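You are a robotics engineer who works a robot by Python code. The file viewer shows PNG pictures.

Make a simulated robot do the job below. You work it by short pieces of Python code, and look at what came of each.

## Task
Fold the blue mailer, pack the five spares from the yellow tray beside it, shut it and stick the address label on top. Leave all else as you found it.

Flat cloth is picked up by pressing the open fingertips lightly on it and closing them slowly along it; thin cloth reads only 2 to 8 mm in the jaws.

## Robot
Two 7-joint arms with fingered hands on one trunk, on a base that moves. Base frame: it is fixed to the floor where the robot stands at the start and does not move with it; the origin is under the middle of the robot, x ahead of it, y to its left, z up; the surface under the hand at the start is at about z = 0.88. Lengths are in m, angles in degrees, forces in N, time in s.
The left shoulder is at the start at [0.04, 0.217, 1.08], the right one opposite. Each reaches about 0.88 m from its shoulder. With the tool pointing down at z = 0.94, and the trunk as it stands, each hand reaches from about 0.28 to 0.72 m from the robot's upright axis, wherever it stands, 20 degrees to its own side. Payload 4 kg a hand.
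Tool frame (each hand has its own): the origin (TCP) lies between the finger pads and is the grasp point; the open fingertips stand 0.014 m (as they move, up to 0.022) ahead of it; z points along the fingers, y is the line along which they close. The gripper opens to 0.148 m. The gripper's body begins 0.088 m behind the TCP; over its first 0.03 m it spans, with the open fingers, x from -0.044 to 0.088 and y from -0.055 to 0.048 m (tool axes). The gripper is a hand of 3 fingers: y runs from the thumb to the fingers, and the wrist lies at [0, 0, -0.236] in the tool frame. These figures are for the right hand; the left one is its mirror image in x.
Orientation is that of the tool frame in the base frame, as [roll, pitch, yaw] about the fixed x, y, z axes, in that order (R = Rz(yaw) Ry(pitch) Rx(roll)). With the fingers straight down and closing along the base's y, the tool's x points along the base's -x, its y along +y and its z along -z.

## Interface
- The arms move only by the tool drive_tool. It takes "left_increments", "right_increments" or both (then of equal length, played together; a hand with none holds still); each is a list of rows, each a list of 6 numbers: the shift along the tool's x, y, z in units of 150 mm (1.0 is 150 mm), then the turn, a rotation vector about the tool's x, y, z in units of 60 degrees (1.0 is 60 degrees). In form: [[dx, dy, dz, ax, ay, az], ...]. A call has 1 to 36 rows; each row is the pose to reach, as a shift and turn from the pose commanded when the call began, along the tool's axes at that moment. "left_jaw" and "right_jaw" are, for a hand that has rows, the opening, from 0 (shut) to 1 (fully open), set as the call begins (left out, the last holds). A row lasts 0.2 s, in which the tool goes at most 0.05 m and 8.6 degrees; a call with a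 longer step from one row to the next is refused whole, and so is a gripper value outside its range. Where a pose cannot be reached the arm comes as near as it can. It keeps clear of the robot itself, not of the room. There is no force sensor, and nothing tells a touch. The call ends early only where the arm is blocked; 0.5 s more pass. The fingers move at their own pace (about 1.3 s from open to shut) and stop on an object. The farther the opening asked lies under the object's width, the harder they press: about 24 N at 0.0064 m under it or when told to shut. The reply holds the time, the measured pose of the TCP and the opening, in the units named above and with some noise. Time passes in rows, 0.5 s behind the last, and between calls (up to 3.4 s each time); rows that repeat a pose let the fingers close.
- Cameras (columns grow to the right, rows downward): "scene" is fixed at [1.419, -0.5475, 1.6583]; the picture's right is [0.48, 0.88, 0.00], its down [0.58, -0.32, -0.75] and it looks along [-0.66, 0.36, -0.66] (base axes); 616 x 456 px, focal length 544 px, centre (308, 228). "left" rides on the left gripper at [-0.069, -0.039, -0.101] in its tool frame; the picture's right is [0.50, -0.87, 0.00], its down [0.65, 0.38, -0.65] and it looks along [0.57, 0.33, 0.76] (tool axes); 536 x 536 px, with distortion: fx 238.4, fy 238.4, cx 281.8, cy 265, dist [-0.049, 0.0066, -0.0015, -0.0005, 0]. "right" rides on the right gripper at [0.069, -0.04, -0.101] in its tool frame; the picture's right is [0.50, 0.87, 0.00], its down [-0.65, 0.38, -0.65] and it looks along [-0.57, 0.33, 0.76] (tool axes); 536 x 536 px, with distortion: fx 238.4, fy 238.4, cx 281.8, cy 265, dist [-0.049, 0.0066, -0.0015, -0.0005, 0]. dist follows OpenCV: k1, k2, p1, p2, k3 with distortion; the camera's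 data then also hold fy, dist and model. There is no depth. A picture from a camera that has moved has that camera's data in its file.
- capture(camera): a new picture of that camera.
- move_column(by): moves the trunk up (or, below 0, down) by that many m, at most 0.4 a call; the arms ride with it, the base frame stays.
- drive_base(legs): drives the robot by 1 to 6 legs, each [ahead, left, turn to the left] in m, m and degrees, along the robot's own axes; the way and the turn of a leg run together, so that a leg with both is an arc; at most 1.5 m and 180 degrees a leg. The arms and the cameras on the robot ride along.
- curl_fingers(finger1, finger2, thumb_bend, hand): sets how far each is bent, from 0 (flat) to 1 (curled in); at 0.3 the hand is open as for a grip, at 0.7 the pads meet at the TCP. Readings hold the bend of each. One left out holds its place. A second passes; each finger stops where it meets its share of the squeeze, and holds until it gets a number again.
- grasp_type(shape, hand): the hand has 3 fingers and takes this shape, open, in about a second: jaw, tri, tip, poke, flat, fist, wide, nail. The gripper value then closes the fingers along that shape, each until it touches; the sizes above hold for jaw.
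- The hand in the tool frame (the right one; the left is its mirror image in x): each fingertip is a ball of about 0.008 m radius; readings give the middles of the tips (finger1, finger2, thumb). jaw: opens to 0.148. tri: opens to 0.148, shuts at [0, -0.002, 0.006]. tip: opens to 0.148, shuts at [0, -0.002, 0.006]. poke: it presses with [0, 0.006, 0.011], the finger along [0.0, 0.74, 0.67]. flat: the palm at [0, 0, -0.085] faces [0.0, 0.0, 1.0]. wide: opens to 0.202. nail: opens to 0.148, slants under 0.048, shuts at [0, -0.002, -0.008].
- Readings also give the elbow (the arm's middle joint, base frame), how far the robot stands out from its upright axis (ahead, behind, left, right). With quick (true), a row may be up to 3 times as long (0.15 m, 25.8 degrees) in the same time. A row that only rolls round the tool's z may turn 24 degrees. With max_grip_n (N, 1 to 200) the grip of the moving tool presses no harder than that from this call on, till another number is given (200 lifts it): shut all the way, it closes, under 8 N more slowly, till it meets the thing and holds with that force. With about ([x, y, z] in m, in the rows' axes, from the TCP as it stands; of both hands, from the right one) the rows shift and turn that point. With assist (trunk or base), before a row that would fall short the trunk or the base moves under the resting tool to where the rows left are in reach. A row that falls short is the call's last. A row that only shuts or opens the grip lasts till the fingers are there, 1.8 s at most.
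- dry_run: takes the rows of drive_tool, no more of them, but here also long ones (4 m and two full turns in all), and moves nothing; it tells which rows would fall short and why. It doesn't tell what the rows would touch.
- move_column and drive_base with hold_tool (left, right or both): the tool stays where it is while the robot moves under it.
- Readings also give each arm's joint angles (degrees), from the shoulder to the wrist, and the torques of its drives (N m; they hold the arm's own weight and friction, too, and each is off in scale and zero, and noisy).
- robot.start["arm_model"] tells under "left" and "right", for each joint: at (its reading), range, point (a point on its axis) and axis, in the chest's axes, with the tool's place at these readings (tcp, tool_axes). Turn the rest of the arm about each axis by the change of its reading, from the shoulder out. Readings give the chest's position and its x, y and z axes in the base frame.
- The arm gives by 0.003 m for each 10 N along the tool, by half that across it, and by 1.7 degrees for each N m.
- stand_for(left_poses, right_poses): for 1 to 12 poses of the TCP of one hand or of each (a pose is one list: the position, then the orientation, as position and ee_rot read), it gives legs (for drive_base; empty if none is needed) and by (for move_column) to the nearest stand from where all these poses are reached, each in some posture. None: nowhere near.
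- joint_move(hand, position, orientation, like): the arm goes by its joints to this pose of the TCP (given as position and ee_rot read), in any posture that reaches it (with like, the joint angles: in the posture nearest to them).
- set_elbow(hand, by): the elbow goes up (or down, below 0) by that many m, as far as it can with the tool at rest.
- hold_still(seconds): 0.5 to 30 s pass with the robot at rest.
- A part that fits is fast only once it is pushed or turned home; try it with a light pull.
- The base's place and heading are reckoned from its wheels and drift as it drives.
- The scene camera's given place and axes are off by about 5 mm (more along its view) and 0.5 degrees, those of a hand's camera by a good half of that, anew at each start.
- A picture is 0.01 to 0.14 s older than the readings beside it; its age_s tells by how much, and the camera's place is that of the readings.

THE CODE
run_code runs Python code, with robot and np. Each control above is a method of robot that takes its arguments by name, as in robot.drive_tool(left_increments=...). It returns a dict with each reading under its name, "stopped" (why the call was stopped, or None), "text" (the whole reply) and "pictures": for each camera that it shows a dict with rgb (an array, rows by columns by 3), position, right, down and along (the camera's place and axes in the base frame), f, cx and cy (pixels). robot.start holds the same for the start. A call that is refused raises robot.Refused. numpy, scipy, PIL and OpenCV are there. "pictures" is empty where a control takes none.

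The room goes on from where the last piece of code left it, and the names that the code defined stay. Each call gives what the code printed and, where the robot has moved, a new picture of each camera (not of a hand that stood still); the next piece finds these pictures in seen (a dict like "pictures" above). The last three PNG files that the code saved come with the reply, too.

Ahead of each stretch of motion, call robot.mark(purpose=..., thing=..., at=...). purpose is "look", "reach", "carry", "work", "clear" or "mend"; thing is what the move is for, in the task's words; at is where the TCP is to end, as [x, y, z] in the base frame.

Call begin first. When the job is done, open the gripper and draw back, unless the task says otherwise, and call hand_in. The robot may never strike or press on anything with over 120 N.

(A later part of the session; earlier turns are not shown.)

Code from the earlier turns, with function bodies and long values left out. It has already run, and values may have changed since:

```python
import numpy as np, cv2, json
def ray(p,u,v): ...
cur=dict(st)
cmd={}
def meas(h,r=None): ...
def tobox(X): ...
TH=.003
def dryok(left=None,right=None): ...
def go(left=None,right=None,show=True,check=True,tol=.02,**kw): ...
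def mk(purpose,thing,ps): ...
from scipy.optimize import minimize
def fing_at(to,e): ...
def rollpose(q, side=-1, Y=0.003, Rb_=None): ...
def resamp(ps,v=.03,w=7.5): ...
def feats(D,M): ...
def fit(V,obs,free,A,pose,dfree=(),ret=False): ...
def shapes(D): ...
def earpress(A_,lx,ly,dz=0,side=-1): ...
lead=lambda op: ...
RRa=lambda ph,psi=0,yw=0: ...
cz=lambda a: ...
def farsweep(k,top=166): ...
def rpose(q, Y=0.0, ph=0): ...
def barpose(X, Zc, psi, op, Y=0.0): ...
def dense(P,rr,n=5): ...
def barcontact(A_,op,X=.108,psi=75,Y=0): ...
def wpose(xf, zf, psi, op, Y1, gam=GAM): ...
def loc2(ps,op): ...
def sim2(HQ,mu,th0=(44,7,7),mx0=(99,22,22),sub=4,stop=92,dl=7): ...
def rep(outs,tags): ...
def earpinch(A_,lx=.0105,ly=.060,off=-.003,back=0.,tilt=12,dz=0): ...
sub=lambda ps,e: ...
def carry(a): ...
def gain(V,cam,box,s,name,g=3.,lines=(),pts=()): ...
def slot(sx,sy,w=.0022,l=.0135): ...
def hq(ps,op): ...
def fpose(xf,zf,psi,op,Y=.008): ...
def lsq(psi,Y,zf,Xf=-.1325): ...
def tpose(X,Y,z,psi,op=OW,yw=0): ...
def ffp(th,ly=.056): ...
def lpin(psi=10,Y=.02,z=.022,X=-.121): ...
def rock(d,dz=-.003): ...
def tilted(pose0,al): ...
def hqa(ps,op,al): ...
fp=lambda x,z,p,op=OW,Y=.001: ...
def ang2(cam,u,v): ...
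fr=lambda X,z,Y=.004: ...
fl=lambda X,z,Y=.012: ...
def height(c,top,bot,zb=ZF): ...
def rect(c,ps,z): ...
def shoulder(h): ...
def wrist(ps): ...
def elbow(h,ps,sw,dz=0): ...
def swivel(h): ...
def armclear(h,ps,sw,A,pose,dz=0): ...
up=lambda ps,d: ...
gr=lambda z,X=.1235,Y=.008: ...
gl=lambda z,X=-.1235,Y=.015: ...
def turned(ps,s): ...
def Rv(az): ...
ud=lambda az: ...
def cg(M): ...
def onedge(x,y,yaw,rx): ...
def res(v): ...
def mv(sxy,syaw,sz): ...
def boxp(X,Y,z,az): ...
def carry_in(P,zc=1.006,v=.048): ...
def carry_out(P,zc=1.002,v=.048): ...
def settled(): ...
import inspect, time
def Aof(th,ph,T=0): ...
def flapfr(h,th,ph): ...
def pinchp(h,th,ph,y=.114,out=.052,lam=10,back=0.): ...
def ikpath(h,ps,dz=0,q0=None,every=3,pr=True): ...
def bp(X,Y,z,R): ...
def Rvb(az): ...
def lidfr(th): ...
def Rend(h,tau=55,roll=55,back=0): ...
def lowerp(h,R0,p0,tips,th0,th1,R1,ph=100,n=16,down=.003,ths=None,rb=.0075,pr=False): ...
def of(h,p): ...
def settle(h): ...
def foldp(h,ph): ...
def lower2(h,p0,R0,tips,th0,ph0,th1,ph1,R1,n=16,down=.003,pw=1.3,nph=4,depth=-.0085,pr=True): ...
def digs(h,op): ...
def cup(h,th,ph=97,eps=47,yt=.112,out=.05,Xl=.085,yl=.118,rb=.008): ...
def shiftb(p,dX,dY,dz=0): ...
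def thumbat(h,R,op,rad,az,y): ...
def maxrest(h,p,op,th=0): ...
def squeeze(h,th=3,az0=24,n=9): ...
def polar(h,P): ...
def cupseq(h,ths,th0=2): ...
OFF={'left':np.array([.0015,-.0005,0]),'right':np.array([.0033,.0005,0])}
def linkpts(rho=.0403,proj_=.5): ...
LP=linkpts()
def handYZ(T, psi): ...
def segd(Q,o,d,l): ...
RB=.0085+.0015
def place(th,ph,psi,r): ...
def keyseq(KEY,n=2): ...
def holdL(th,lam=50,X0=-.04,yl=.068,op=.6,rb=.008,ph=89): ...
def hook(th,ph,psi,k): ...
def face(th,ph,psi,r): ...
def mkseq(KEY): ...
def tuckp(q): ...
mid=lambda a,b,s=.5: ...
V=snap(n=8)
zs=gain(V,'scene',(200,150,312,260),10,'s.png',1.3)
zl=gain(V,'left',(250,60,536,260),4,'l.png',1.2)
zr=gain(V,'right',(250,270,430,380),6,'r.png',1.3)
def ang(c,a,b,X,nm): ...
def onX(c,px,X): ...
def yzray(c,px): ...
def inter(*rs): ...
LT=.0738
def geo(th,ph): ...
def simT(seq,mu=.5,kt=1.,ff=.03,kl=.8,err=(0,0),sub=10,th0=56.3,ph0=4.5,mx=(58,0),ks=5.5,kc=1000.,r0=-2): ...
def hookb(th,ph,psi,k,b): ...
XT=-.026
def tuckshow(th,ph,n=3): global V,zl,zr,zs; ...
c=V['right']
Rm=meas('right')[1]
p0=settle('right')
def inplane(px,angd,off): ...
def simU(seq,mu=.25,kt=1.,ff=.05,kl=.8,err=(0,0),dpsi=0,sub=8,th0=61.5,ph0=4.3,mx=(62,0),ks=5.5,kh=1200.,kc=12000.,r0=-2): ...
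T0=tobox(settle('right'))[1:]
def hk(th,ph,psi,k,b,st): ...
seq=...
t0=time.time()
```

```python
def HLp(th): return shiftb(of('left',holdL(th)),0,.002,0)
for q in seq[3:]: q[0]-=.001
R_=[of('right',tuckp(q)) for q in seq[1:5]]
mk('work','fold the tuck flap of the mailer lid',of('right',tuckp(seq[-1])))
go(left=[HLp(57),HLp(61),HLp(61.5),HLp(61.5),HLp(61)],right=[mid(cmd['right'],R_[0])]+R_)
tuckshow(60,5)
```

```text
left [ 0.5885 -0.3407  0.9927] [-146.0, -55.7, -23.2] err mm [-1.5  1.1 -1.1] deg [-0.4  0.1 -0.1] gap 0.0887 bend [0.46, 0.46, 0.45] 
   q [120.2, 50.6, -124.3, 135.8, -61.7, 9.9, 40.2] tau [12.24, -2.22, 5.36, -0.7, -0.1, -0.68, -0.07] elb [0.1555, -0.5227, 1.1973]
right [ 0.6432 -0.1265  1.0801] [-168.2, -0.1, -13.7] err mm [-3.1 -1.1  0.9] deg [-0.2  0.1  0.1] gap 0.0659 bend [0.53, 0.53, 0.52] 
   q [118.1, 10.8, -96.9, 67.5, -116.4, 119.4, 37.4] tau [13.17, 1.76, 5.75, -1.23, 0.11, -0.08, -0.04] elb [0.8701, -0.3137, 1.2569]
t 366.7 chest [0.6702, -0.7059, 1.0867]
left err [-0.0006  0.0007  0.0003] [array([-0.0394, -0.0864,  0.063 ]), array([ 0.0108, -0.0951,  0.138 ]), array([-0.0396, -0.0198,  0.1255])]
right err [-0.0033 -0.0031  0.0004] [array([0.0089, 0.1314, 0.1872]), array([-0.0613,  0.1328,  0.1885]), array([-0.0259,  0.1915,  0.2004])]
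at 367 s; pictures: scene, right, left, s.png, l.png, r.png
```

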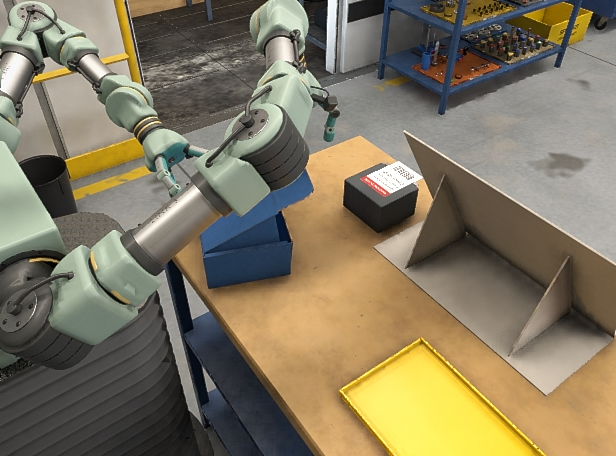

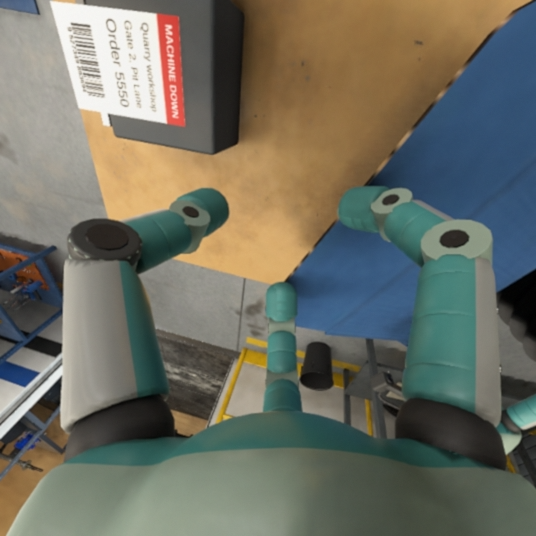

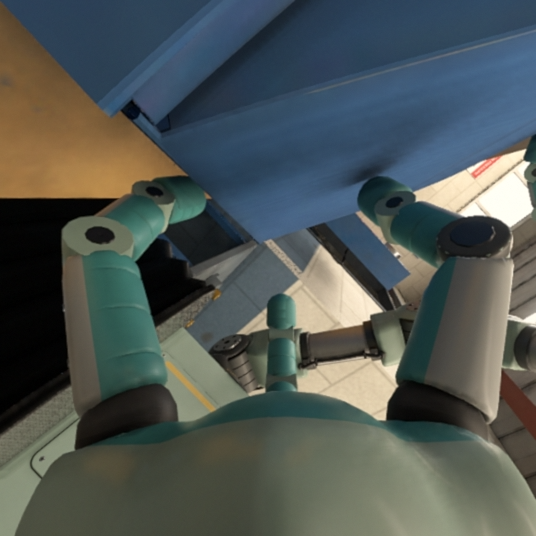

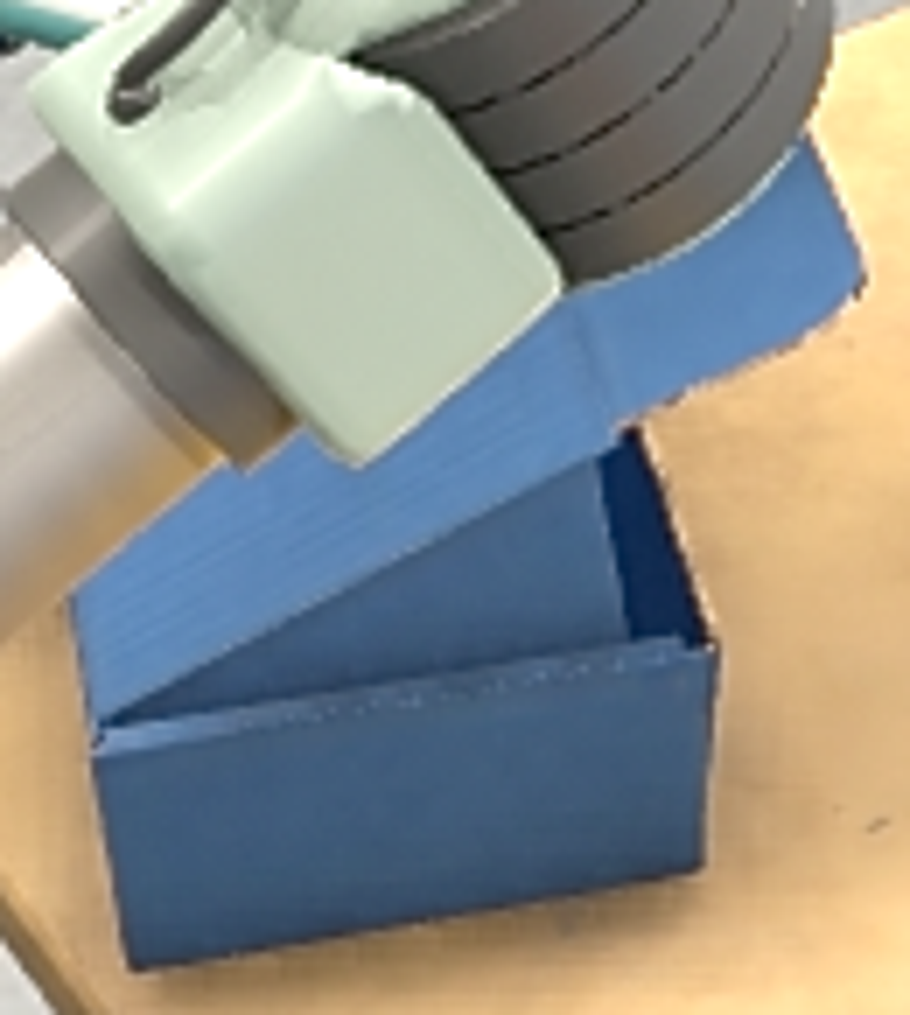

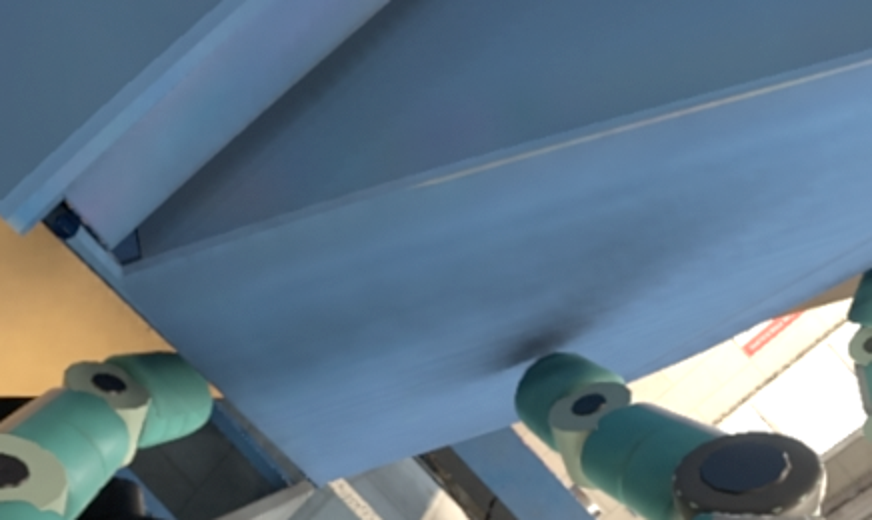

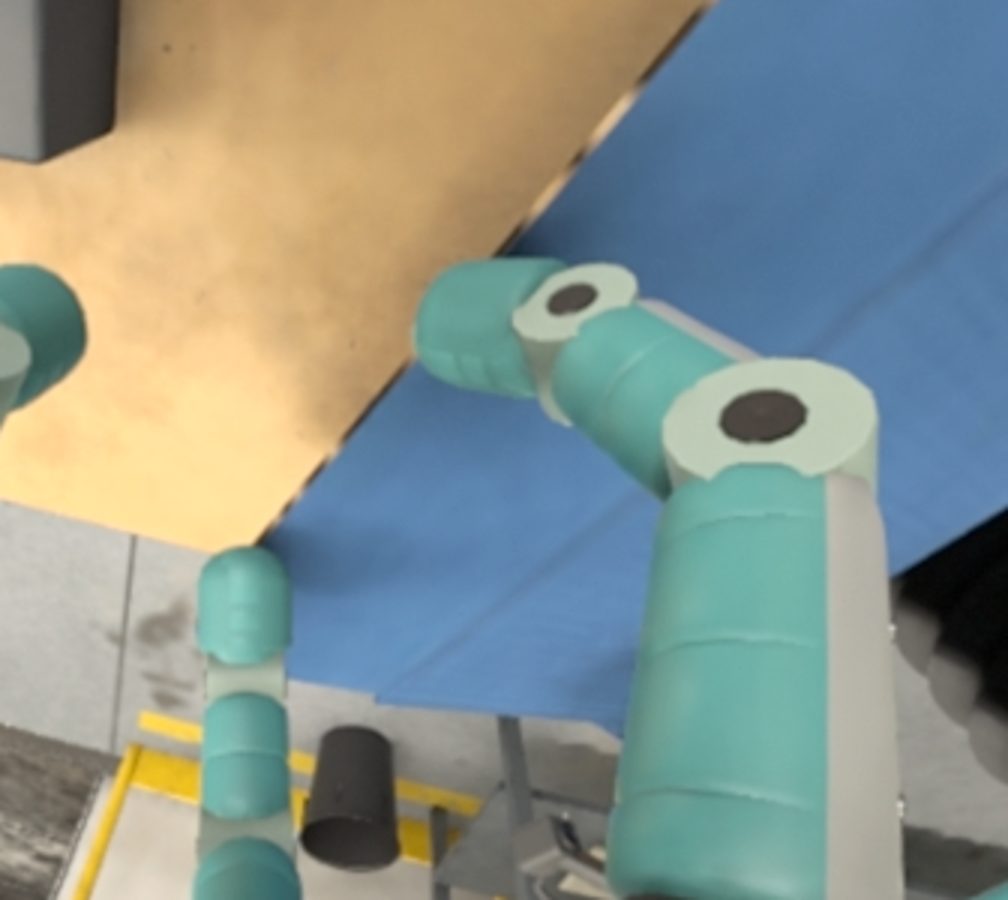

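```python
ang(V['scene'],zs(105,722),zs(598,462),.1125,'scene lid');ang(V['scene'],zs(620,420),zs(800,340),.108,'scene tuck')
ang(V['right'],zr(590,722),zr(378,703),-.113,'right lid');ang(V['right'],zr(376,693),zr(290,680),-.108,'right tuck')
E3,_=inter(yzray(V['right'],zr(525,228)),yzray(V['right'],zr(280,518)),yzray(V['left'],zl(865,270)),yzray(V['scene'],zs(832,185)));print('edge',E3,_)
print('crease',inter(yzray(V['right'],zr(540,580)),yzray(V['scene'],zs(595,365))))
for th in (64,65,66):
    o,d,l=geo(np.radians(th),np.radians(4.3))[1];print(th,o+l*d+.0015*d+.0015*np.array([-d[1],d[0]]))
```

```text
scene lid [-0.0776  0.0835] [0.0544 0.1426] angle 65.9
scene tuck [0.0614 0.1514] [0.1087 0.1677] angle 71.0
right lid [-0.0473  0.0963] [0.0584 0.146 ] angle 64.8
right tuck [0.0628 0.1476] [0.0936 0.1606] angle 67.1
edge [0.1313 0.1773] [ 0.0001  0.0009  0.0006 -0.0008]
crease (array([0.0601, 0.1517]), array([-0.,  0.]))
64 [0.1305 0.1797]
65 [0.1321 0.1762]
66 [0.1337 0.1725]
at 367 s; pictures: none, as the robot has not moved
```

```python
T0=tobox(settle('right'))[1:];OFF['right']=np.array([.0036,.002,0.])
q1=np.r_[T0+[.011,.002],10,0];q2=hk(65,4.3,7,.004,-.006,0);q3=hk(65,4.3,6,.012,-.005,0)
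print(np.round([q1,q2,q3],4))
go(left=[HLp(63),HLp(65),HLp(65),HLp(65)],right=[of('right',tuckp(q)) for q in (q1,(q1+q2)/2,q2,q3)])
tuckshow(65,5)
```

```text
[[ 0.1612  0.1989 10.      0.    ]
 [ 0.1666  0.1868  7.      0.    ]
 [ 0.1699  0.179   6.      0.    ]]
left [ 0.589  -0.3389  0.9929] [-149.5, -55.9, -20.2] err mm [-1.5  0.7  0.7] deg [0.1 0.2 0.5] gap 0.0891 bend [0.46, 0.46, 0.46] 
   q [119.2, 50.4, -122.4, 134.6, -60.4, 12.9, 39.5] tau [12.55, -3.72, 4.62, -0.85, -0.03, -0.27, 0.14] elb [0.1549, -0.5213, 1.1967]
right [ 0.6469 -0.1072  1.0615] [-174.1, -0.3, -13.7] err mm [-3.8 -0.6 -0.1] deg [-0.1  0.3  0.1] gap 0.0651 bend [0.52, 0.52, 0.52] 
   q [115.4, 8.4, -99.1, 56.3, -113.5, 120.8, 27.9] tau [14.49, 2.53, 5.19, -0.81, 0.03, -0.35, 0.0] elb [0.8561, -0.3044, 1.2422]
t 368.0 chest [0.6698, -0.7063, 1.0867]
left err [-0.0005 -0.0003  0.0001] [array([-0.0394, -0.0868,  0.0619]), array([ 0.011 , -0.0928,  0.137 ]), array([-0.0387, -0.0182,  0.1216])]
right err [-0.0034 -0.0008  0.001 ] [array([0.0082, 0.1512, 0.1726]), array([-0.0618,  0.1519,  0.1716]), array([-0.0261,  0.2133,  0.1792])]
at 368 s; pictures: scene, right, left, s.png, l.png, r.png
```

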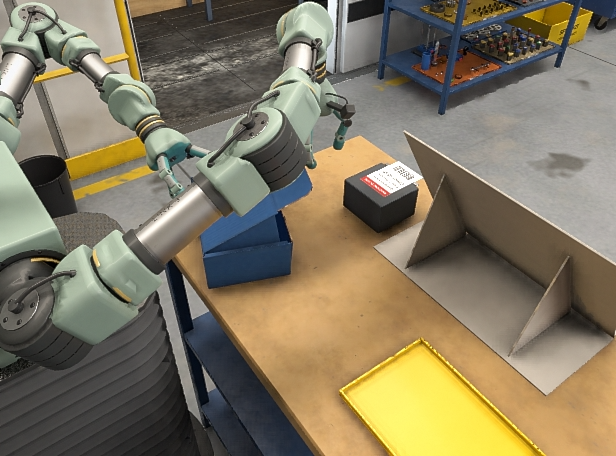

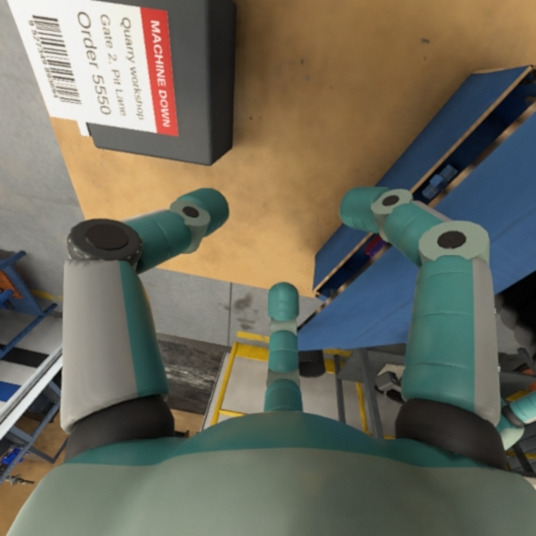

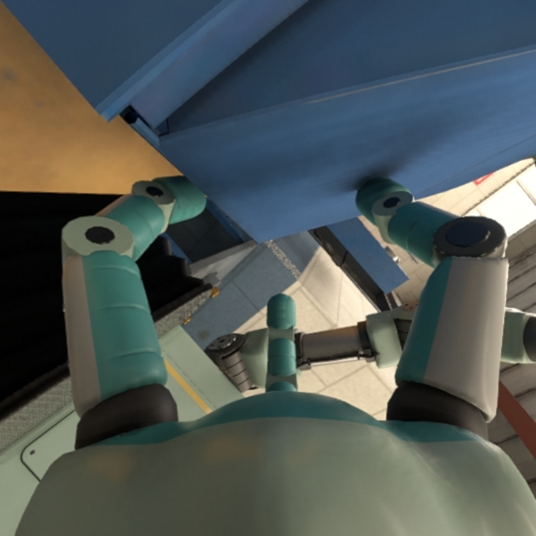

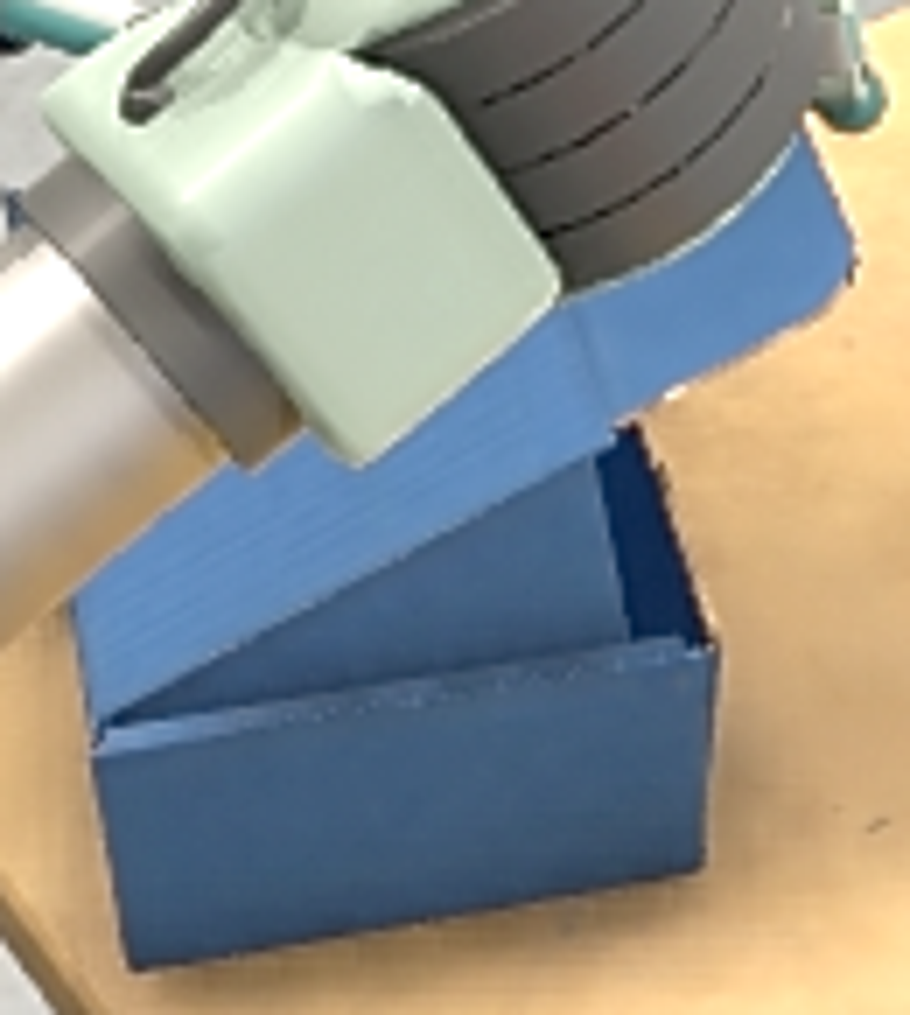

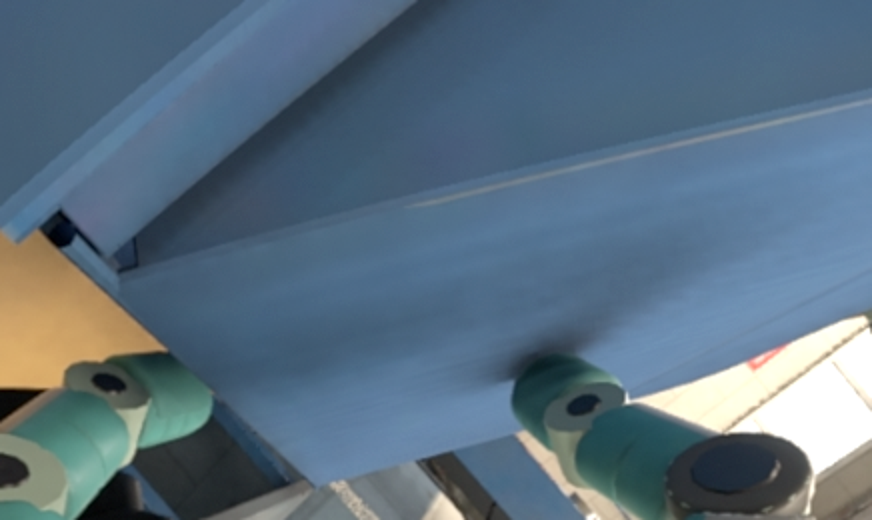

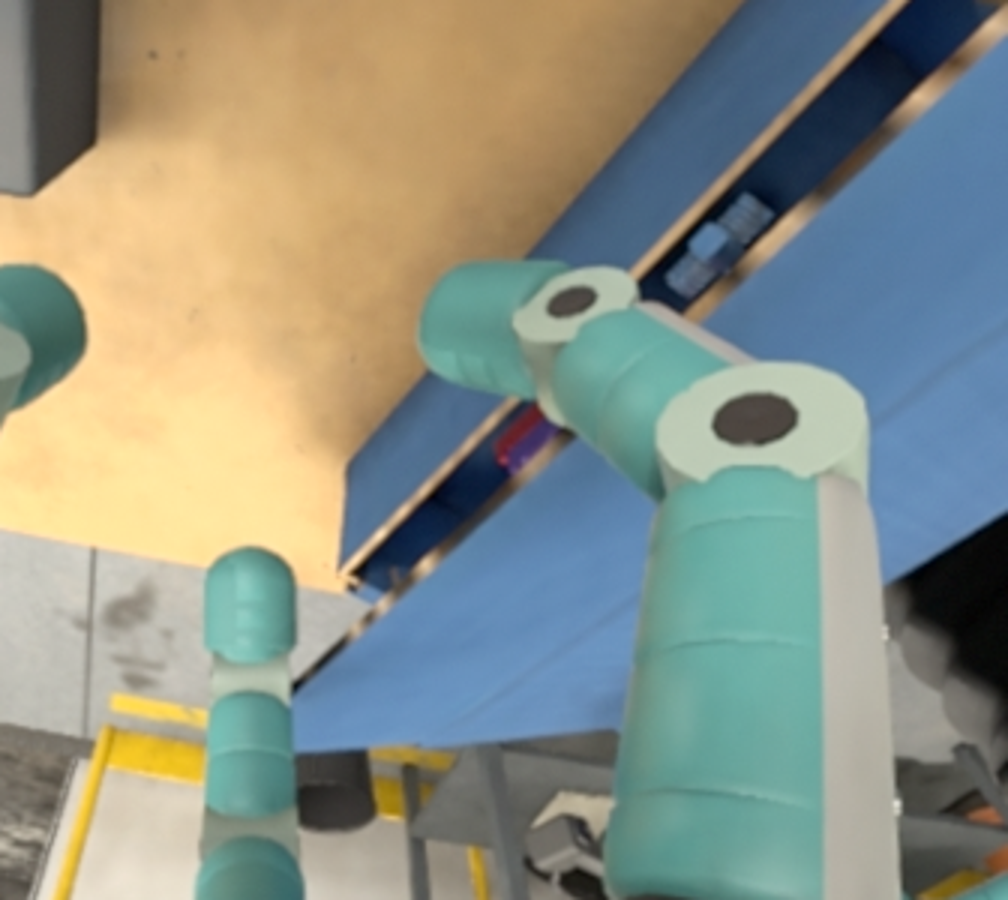

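```python
ang(V['scene'],zs(105,722),zs(596,460),.1125,'scene lid');ang(V['scene'],zs(618,418),zs(795,330),.108,'scene tuck')
E3,_=inter(yzray(V['right'],zr(700,322)),yzray(V['right'],zr(540,465)),yzray(V['right'],zr(330,665)),yzray(V['left'],zl(820,329)),yzray(V['scene'],zs(828,180)));print('edge',E3,_)
print('F top',inter(yzray(V['right'],zr(760,163)),yzray(V['right'],zr(430,490)),yzray(V['scene'],zs(685,560))))
T0=tobox(settle('right'))[1:];Q=handYZ(T0,6);print(Q[[0,5,10,15,21]].round(4));d=np.linalg.norm(Q-E3,axis=1);print(d.argmin(),d.min())
```

```text
scene lid [-0.0776  0.0835] [0.0539 0.1434] angle 65.5
scene tuck [0.0609 0.1522] [0.1073 0.1712] angle 67.7
edge [0.1286 0.1819] [-0.0003  0.0007  0.0001  0.0004 -0.0003]
F top (array([0.0821, 0.0805]), array([-0.0015,  0.0016, -0.    ]))
[[0.1525 0.1719]
 [0.1484 0.1789]
 [0.1443 0.186 ]
 [0.1408 0.2008]
 [0.1367 0.2185]]
10 0.0162020024943949
at 368 s; pictures: none, as the robot has not moved
```

```python
H0=np.array([-0.0755,0.0833])
o,d,l=geo(np.radians(65),np.radians(2))[1];print(o+(l+.0015)*d)
qs=[hk(65,2,6,.011,-.002,0),hk(65,2.5,6,.011,.001,0),hk(65,3.5,6,.011,.003,0),hk(65,4.5,6,.011,.0055,0)]
print(T0,np.round(qs,4))
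go(right=[of('right',tuckp(q)) for q in qs])
tuckshow(65,5)
```

```text
[0.1305 0.1782]
[0.1719 0.18  ] [[0.1645 0.182  6.     0.    ]
 [0.1621 0.1802 6.     0.    ]
 [0.1607 0.1782 6.     0.    ]
 [0.1589 0.1761 6.     0.    ]]
left [ 0.5907 -0.3401  0.9926] [-150.3, -55.9, -19.8] err mm [ 0.2 -0.5  0.4] deg [-0.4  0.1  0.3] gap 0.0886 bend [0.46, 0.46, 0.45] 
   q [119.1, 50.3, -122.3, 134.6, -60.3, 13.2, 39.5] tau [12.23, -2.96, 4.82, -1.84, -0.13, -0.34, -0.01] elb [0.158, -0.5167, 1.1968]
right [ 0.6457 -0.1146  1.0609] [-173.9, -0.1, -13.8] err mm [-2.5  2.7  2.2] deg [0.1 0.1 0.2] gap 0.0651 bend [0.53, 0.54, 0.52] 
   q [115.6, 9.4, -98.1, 60.1, -113.5, 120.4, 31.3] tau [13.67, -0.01, 5.88, -0.29, 0.96, 1.18, -0.11] elb [0.862, -0.3067, 1.2415]
t 369.4 chest [0.6719, -0.7065, 1.086]
left err [-0.0004 -0.0003  0.0004] [array([-0.0391, -0.0877,  0.0625]), array([ 0.011 , -0.0929,  0.1375]), array([-0.0393, -0.0185,  0.1219])]
right err [-0.003  -0.      0.0024] [array([0.0084, 0.1432, 0.1714]), array([-0.0607,  0.1447,  0.1712]), array([-0.0256,  0.2031,  0.1779])]
at 369 s; pictures: scene, right, s.png, l.png, r.png
```

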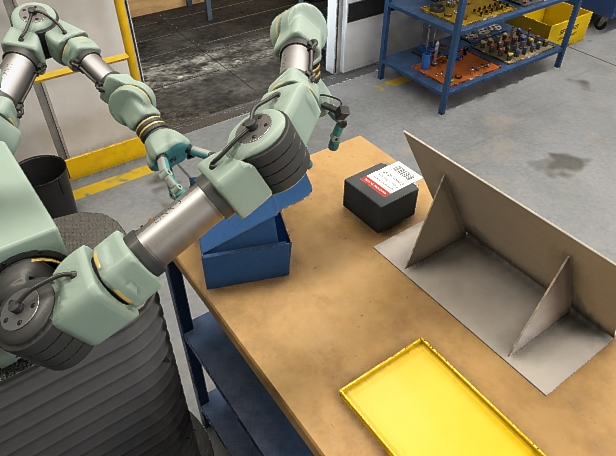

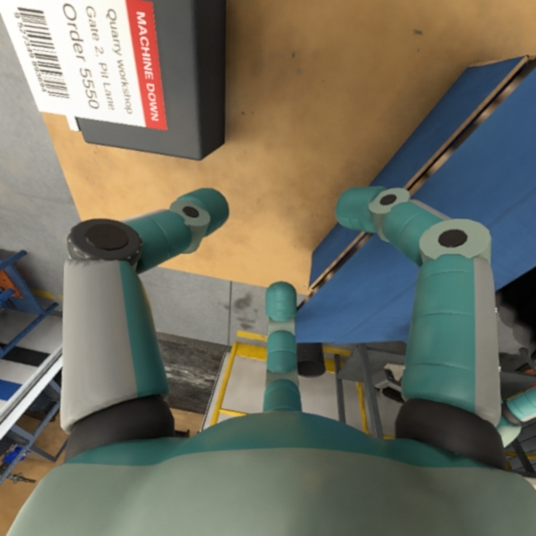

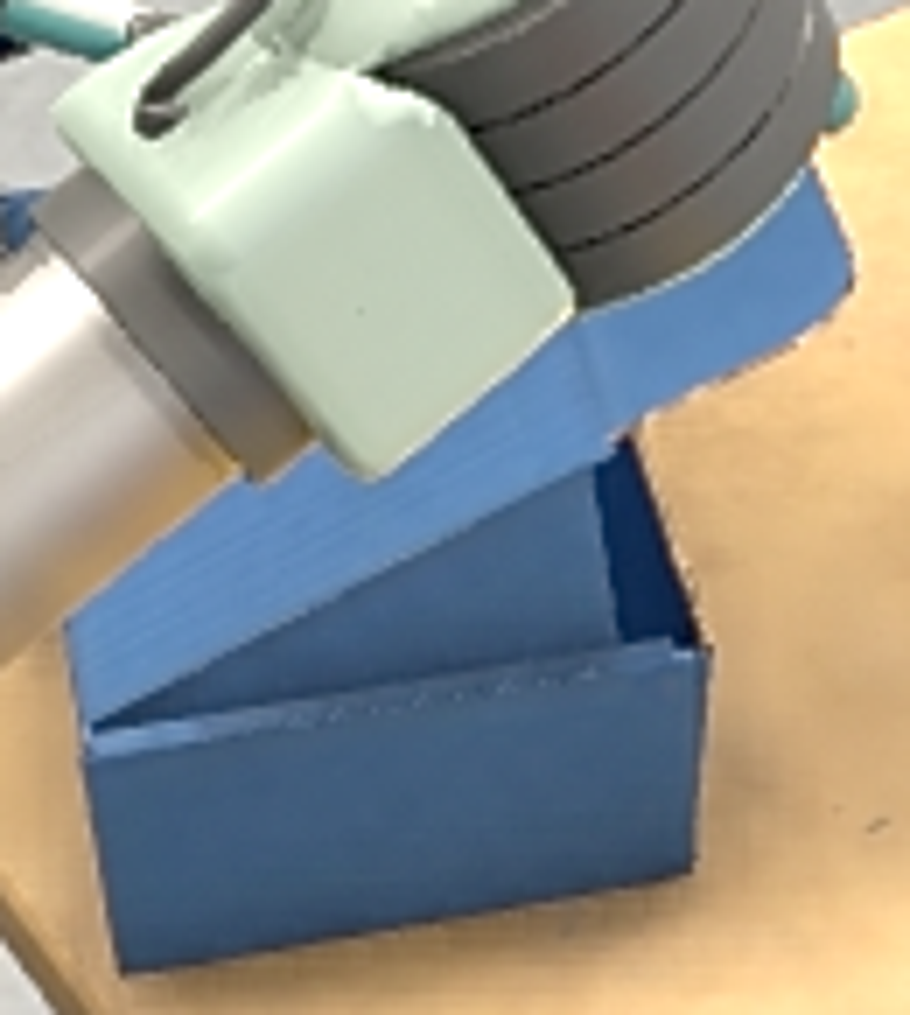

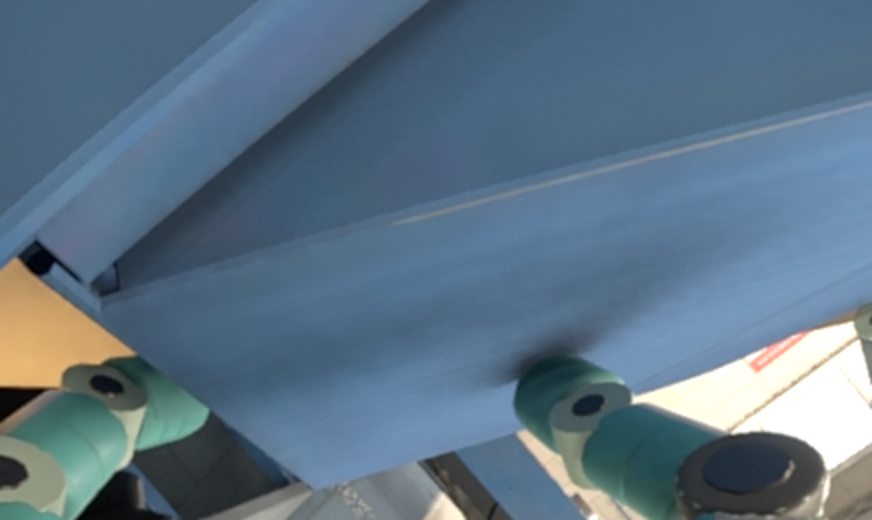

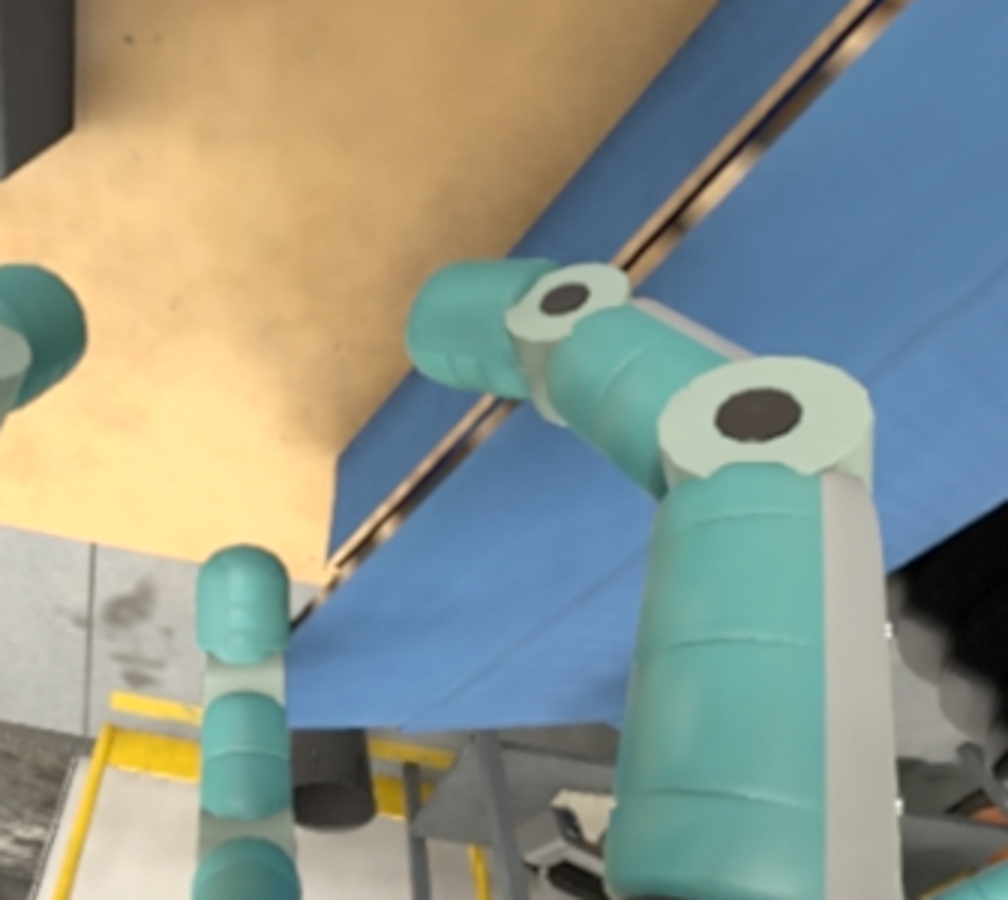

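```python
import inspect
print(LP.round(4),RB,LT,H0,TH,XT)
tuckshow(65,4)
```

```text
[[ 0.0202  0.006 ]
 [ 0.0208  0.0045]
 [ 0.0215  0.003 ]
 [ 0.0222  0.0015]
 [ 0.0228  0.0001]
 [ 0.0235 -0.0014]
 [ 0.0242 -0.0029]
 [ 0.0248 -0.0044]
 [ 0.0255 -0.0059]
 [ 0.0262 -0.0074]
 [ 0.0268 -0.0089]
 [ 0.0272 -0.0119]
 [ 0.0276 -0.0149]
 [ 0.028  -0.0179]
 [ 0.0284 -0.0209]
 [ 0.0287 -0.0239]
 [ 0.0291 -0.0269]
 [ 0.0295 -0.03  ]
 [ 0.0299 -0.033 ]
 [ 0.0302 -0.036 ]
 [ 0.0306 -0.039 ]
 [ 0.031  -0.042 ]
 [ 0.0297 -0.0468]
 [ 0.0283 -0.0516]
 [ 0.027  -0.0563]
 [ 0.0257 -0.0611]
 [ 0.0243 -0.0659]
 [ 0.023  -0.0707]
 [ 0.0217 -0.0754]
 [ 0.0203 -0.0802]
 [ 0.019  -0.085 ]] 0.01 0.0738 [-0.0755  0.0833] 0.003 -0.026
left err [-0.0004 -0.0003  0.0004] [array([-0.0391, -0.0877,  0.0625]), array([ 0.011 , -0.0929,  0.1375]), array([-0.0393, -0.0185,  0.1219])]
right err [-0.003  -0.      0.0024] [array([0.0084, 0.1432, 0.1714]), array([-0.0607,  0.1447,  0.1712]), array([-0.0256,  0.2031,  0.1779])]
at 369 s; pictures: s.png, l.png, r.png
```

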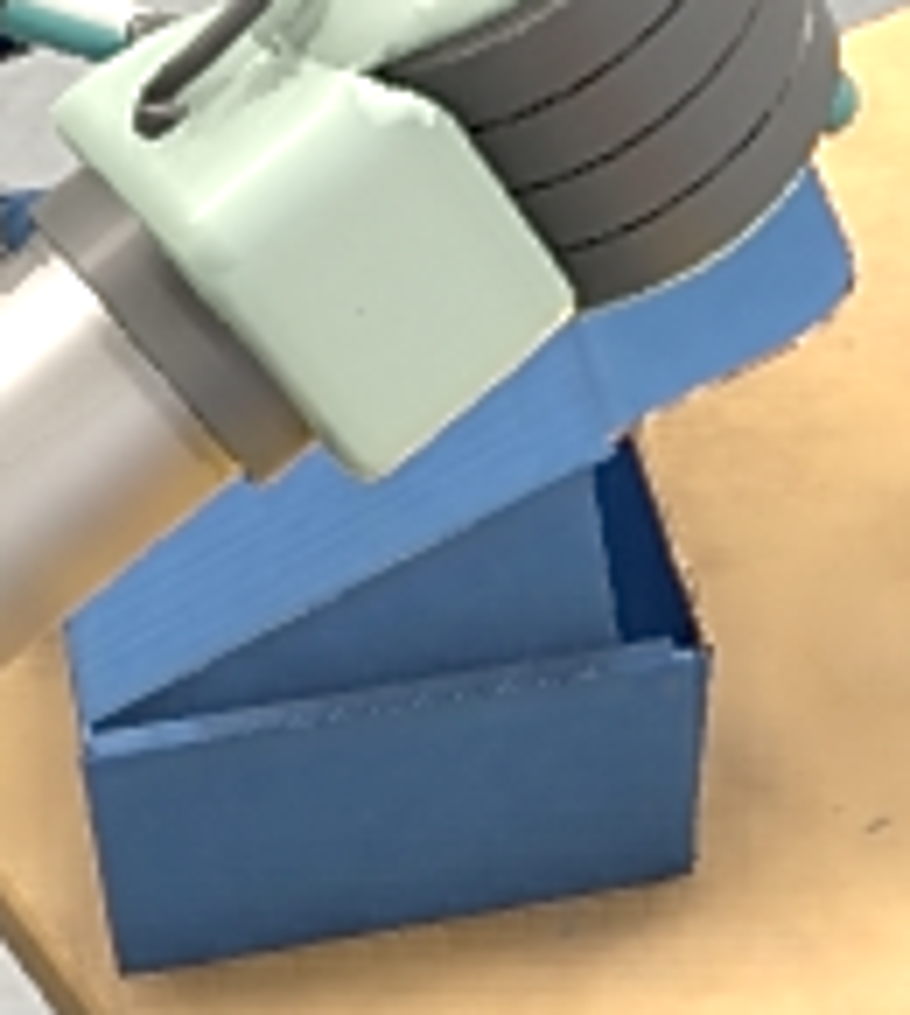

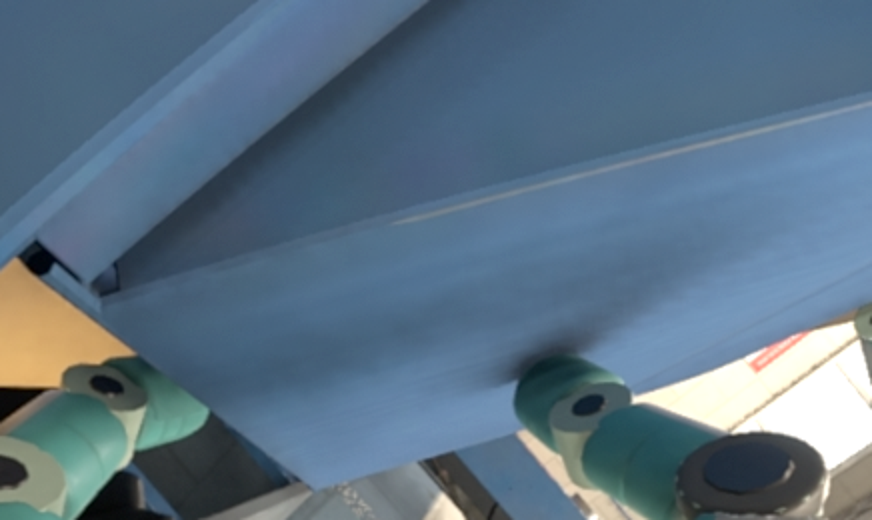

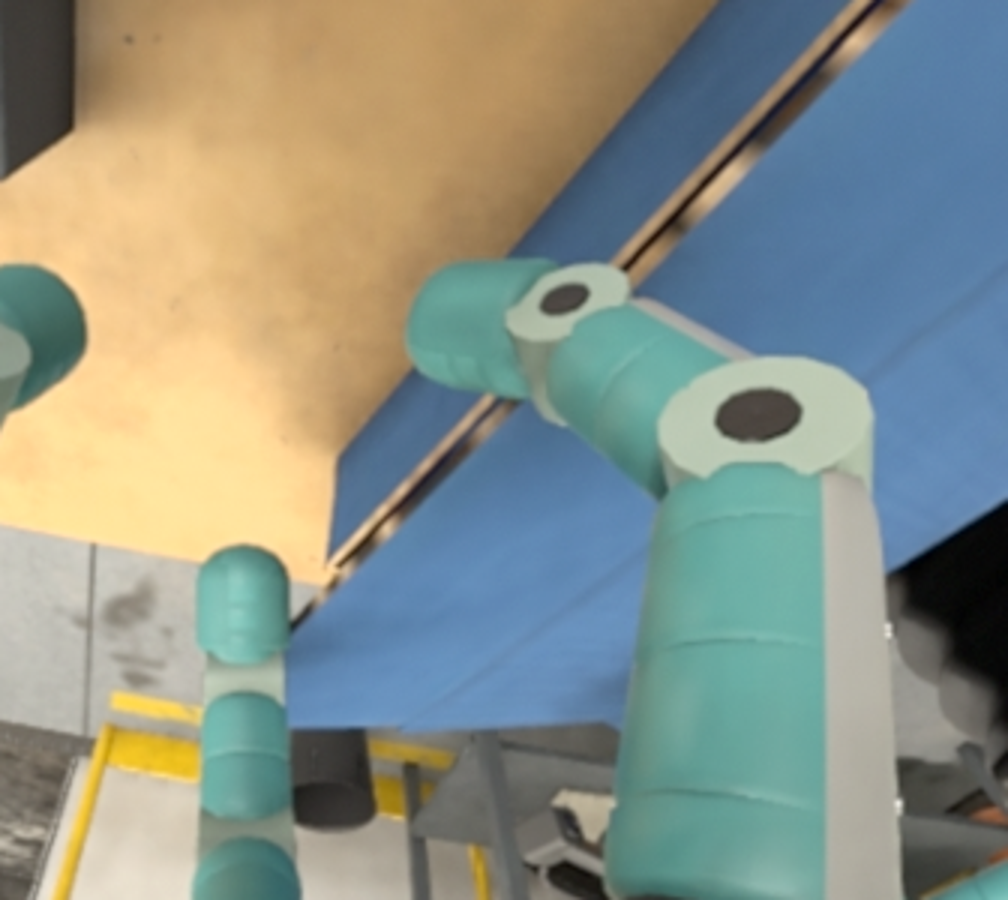

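```python
ang(V['scene'],zs(95,725),zs(593,465),.1116,'lid')
ang(V['scene'],zs(615,432),zs(800,340),.108,'tuck')
print(inter(yzray(V['right'],zr(650,268)),yzray(V['scene'],zs(848,262))))
for p in [(650,268),(500,412),(310,612),(880,30)]: print(yzray(V['right'],zr(*p)))
for p in [(440,705),(620,560),(900,330),(1000,245)]: print('crease',yzray(V['right'],zr(*p)))
print(cur['left_joint torques'],cur['right_joint torques'],cur['left_bend'],cur['right_bend'])
```

```text
lid [-0.0802  0.0822] [0.0532 0.1411] angle 66.2
tuck [0.06   0.1477] [0.1087 0.1677] angle 67.7
(array([0.1267, 0.1742]), array([0., 0.]))
(array([0.1884, 0.2824]), array([-0.4948, -0.869 ]))
(array([0.1884, 0.2824]), array([-0.4845, -0.8748]))
(array([0.1884, 0.2824]), array([-0.4864, -0.8737]))
(array([0.1884, 0.2824]), array([-0.4978, -0.8673]))
crease (array([0.1884, 0.2824]), array([-0.6903, -0.7235]))
crease (array([0.1884, 0.2824]), array([-0.6855, -0.7281]))
crease (array([0.1884, 0.2824]), array([-0.6821, -0.7313]))
crease (array([0.1884, 0.2824]), array([-0.6806, -0.7327]))
[12.23, -2.96, 4.82, -1.84, -0.13, -0.34, -0.01] [13.67, -0.01, 5.88, -0.29, 0.96, 1.18, -0.11] [0.46, 0.46, 0.45] [0.53, 0.54, 0.52]
at 369 s; pictures: none, as the robot has not moved
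```

```python
seq=[hk(65,4.5,6,.011,.0055,0),hk(66.3,7,5.5,.011,.007,0),hk(64.3,14,5,.011,.009,0),hk(61.7,22,5,.011,.010,0)]
print(np.round(seq,4))
Rr=[]
for a,b in zip(seq[:-1],seq[1:]):
    for s in (1/3,2/3,1): Rr.append(of('right',tuckp(a*(1-s)+b*s)))
Lr=[HLp(t) for t in np.linspace(65,57,10)[1:]]
print(tobox(cmd['right'][0]),tobox(Rr[0][0]),tobox(cmd['left'][0]),tobox(Lr[0][0]),tobox(Lr[-1][0]))
for p in (Lr[0],Lr[-1]): print([tobox(p[0]+p[1]@d).round(4) for d in digs('left',.6)])
print(dryok(Lr,Rr))
```

```text
[[0.1589 0.1761 6.     0.    ]
 [0.1605 0.1677 5.5    0.    ]
 [0.1581 0.1655 5.     0.    ]
 [0.1553 0.1646 5.     0.    ]]
[-0.023   0.1617  0.1761] [-0.023   0.1623  0.1733] [-0.0268 -0.0679  0.1096] [-0.0268 -0.0684  0.1101] [-0.0268 -0.0725  0.1125]
[array([-0.039 , -0.0866,  0.0621]), array([ 0.0115, -0.0924,  0.1373]), array([-0.039 , -0.0185,  0.1221])]
[array([-0.039 , -0.0865,  0.0631]), array([ 0.0115, -0.0988,  0.1375]), array([-0.039 , -0.0239,  0.1288])]
(True, 'every row is in reach\nleft fingertips at the last pose, as now bent (base frame): [[0.574, -0.355, 0.945], [0.62, -0.379, 1.02], [0.588, -0.294, 1.011]]\nright fingertips at the last pose, as now bent (base frame): [[0.672, -0.147, 1.041], [0.606, -0.13, 1.041], [0.653, -0.082, 1.046]]')
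at 369 s; pictures: scene
```

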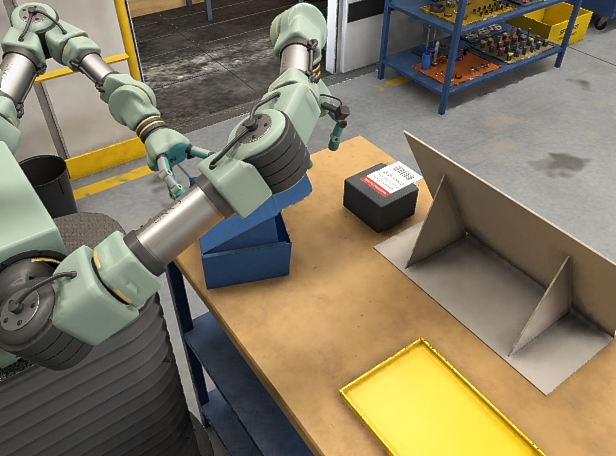

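```python
seq=[hk(65,4.5,6,.011,.0055,0),hk(65.7,7,6,.011,.008,0),hk(64,14,5.5,.011,.0095,0),hk(61.5,22,5,.011,.0105,0)]
Rr=[]
for a,b in zip(seq[:-1],seq[1:]):
    for s in (1/3,2/3,1): Rr.append(of('right',tuckp(a*(1-s)+b*s)))
mk('work','blue mailer (tuck of the lid)',Rr[-1])
go(Lr,Rr)
tuckshow(61,22)
```

```text
left [ 0.5885 -0.3453  0.9945] [-143.5, -55.5, -25.3] err mm [-0.9 -1.2 -0.6] deg [-1.2 -0.3 -1.1] gap 0.0899 bend [0.45, 0.46, 0.46] 
   q [121.5, 51.0, -126.5, 137.5, -62.7, 7.2, 40.9] tau [13.99, -2.85, 5.71, -5.31, -0.73, -2.44, -0.27] elb [0.155, -0.5241, 1.1981]
right [ 0.6458 -0.1186  1.0519] [-174.5, 0.2, -14.0] err mm [-1.3  2.9  4.2] deg [ 0.5 -0.2  0.4] gap 0.0646 bend [0.53, 0.53, 0.52] 
   q [114.5, 10.1, -97.5, 61.5, -113.4, 119.7, 32.7] tau [11.93, -2.91, 6.05, 2.07, 2.11, 2.84, -0.1] elb [0.8652, -0.3057, 1.2377]
t 371.9 chest [0.6719, -0.7066, 1.086]
left err [-0.0002 -0.0032 -0.0014] [array([-0.0386, -0.093 ,  0.0617]), array([ 0.0111, -0.102 ,  0.1369]), array([-0.0386, -0.0266,  0.1258])]
right err [-0.0021  0.0017  0.0044] [array([0.0102, 0.1403, 0.1612]), array([-0.0605,  0.1407,  0.1623]), array([-0.0246,  0.2004,  0.1684])]
at 372 s; pictures: scene, right, left, s.png, l.png, r.png
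```

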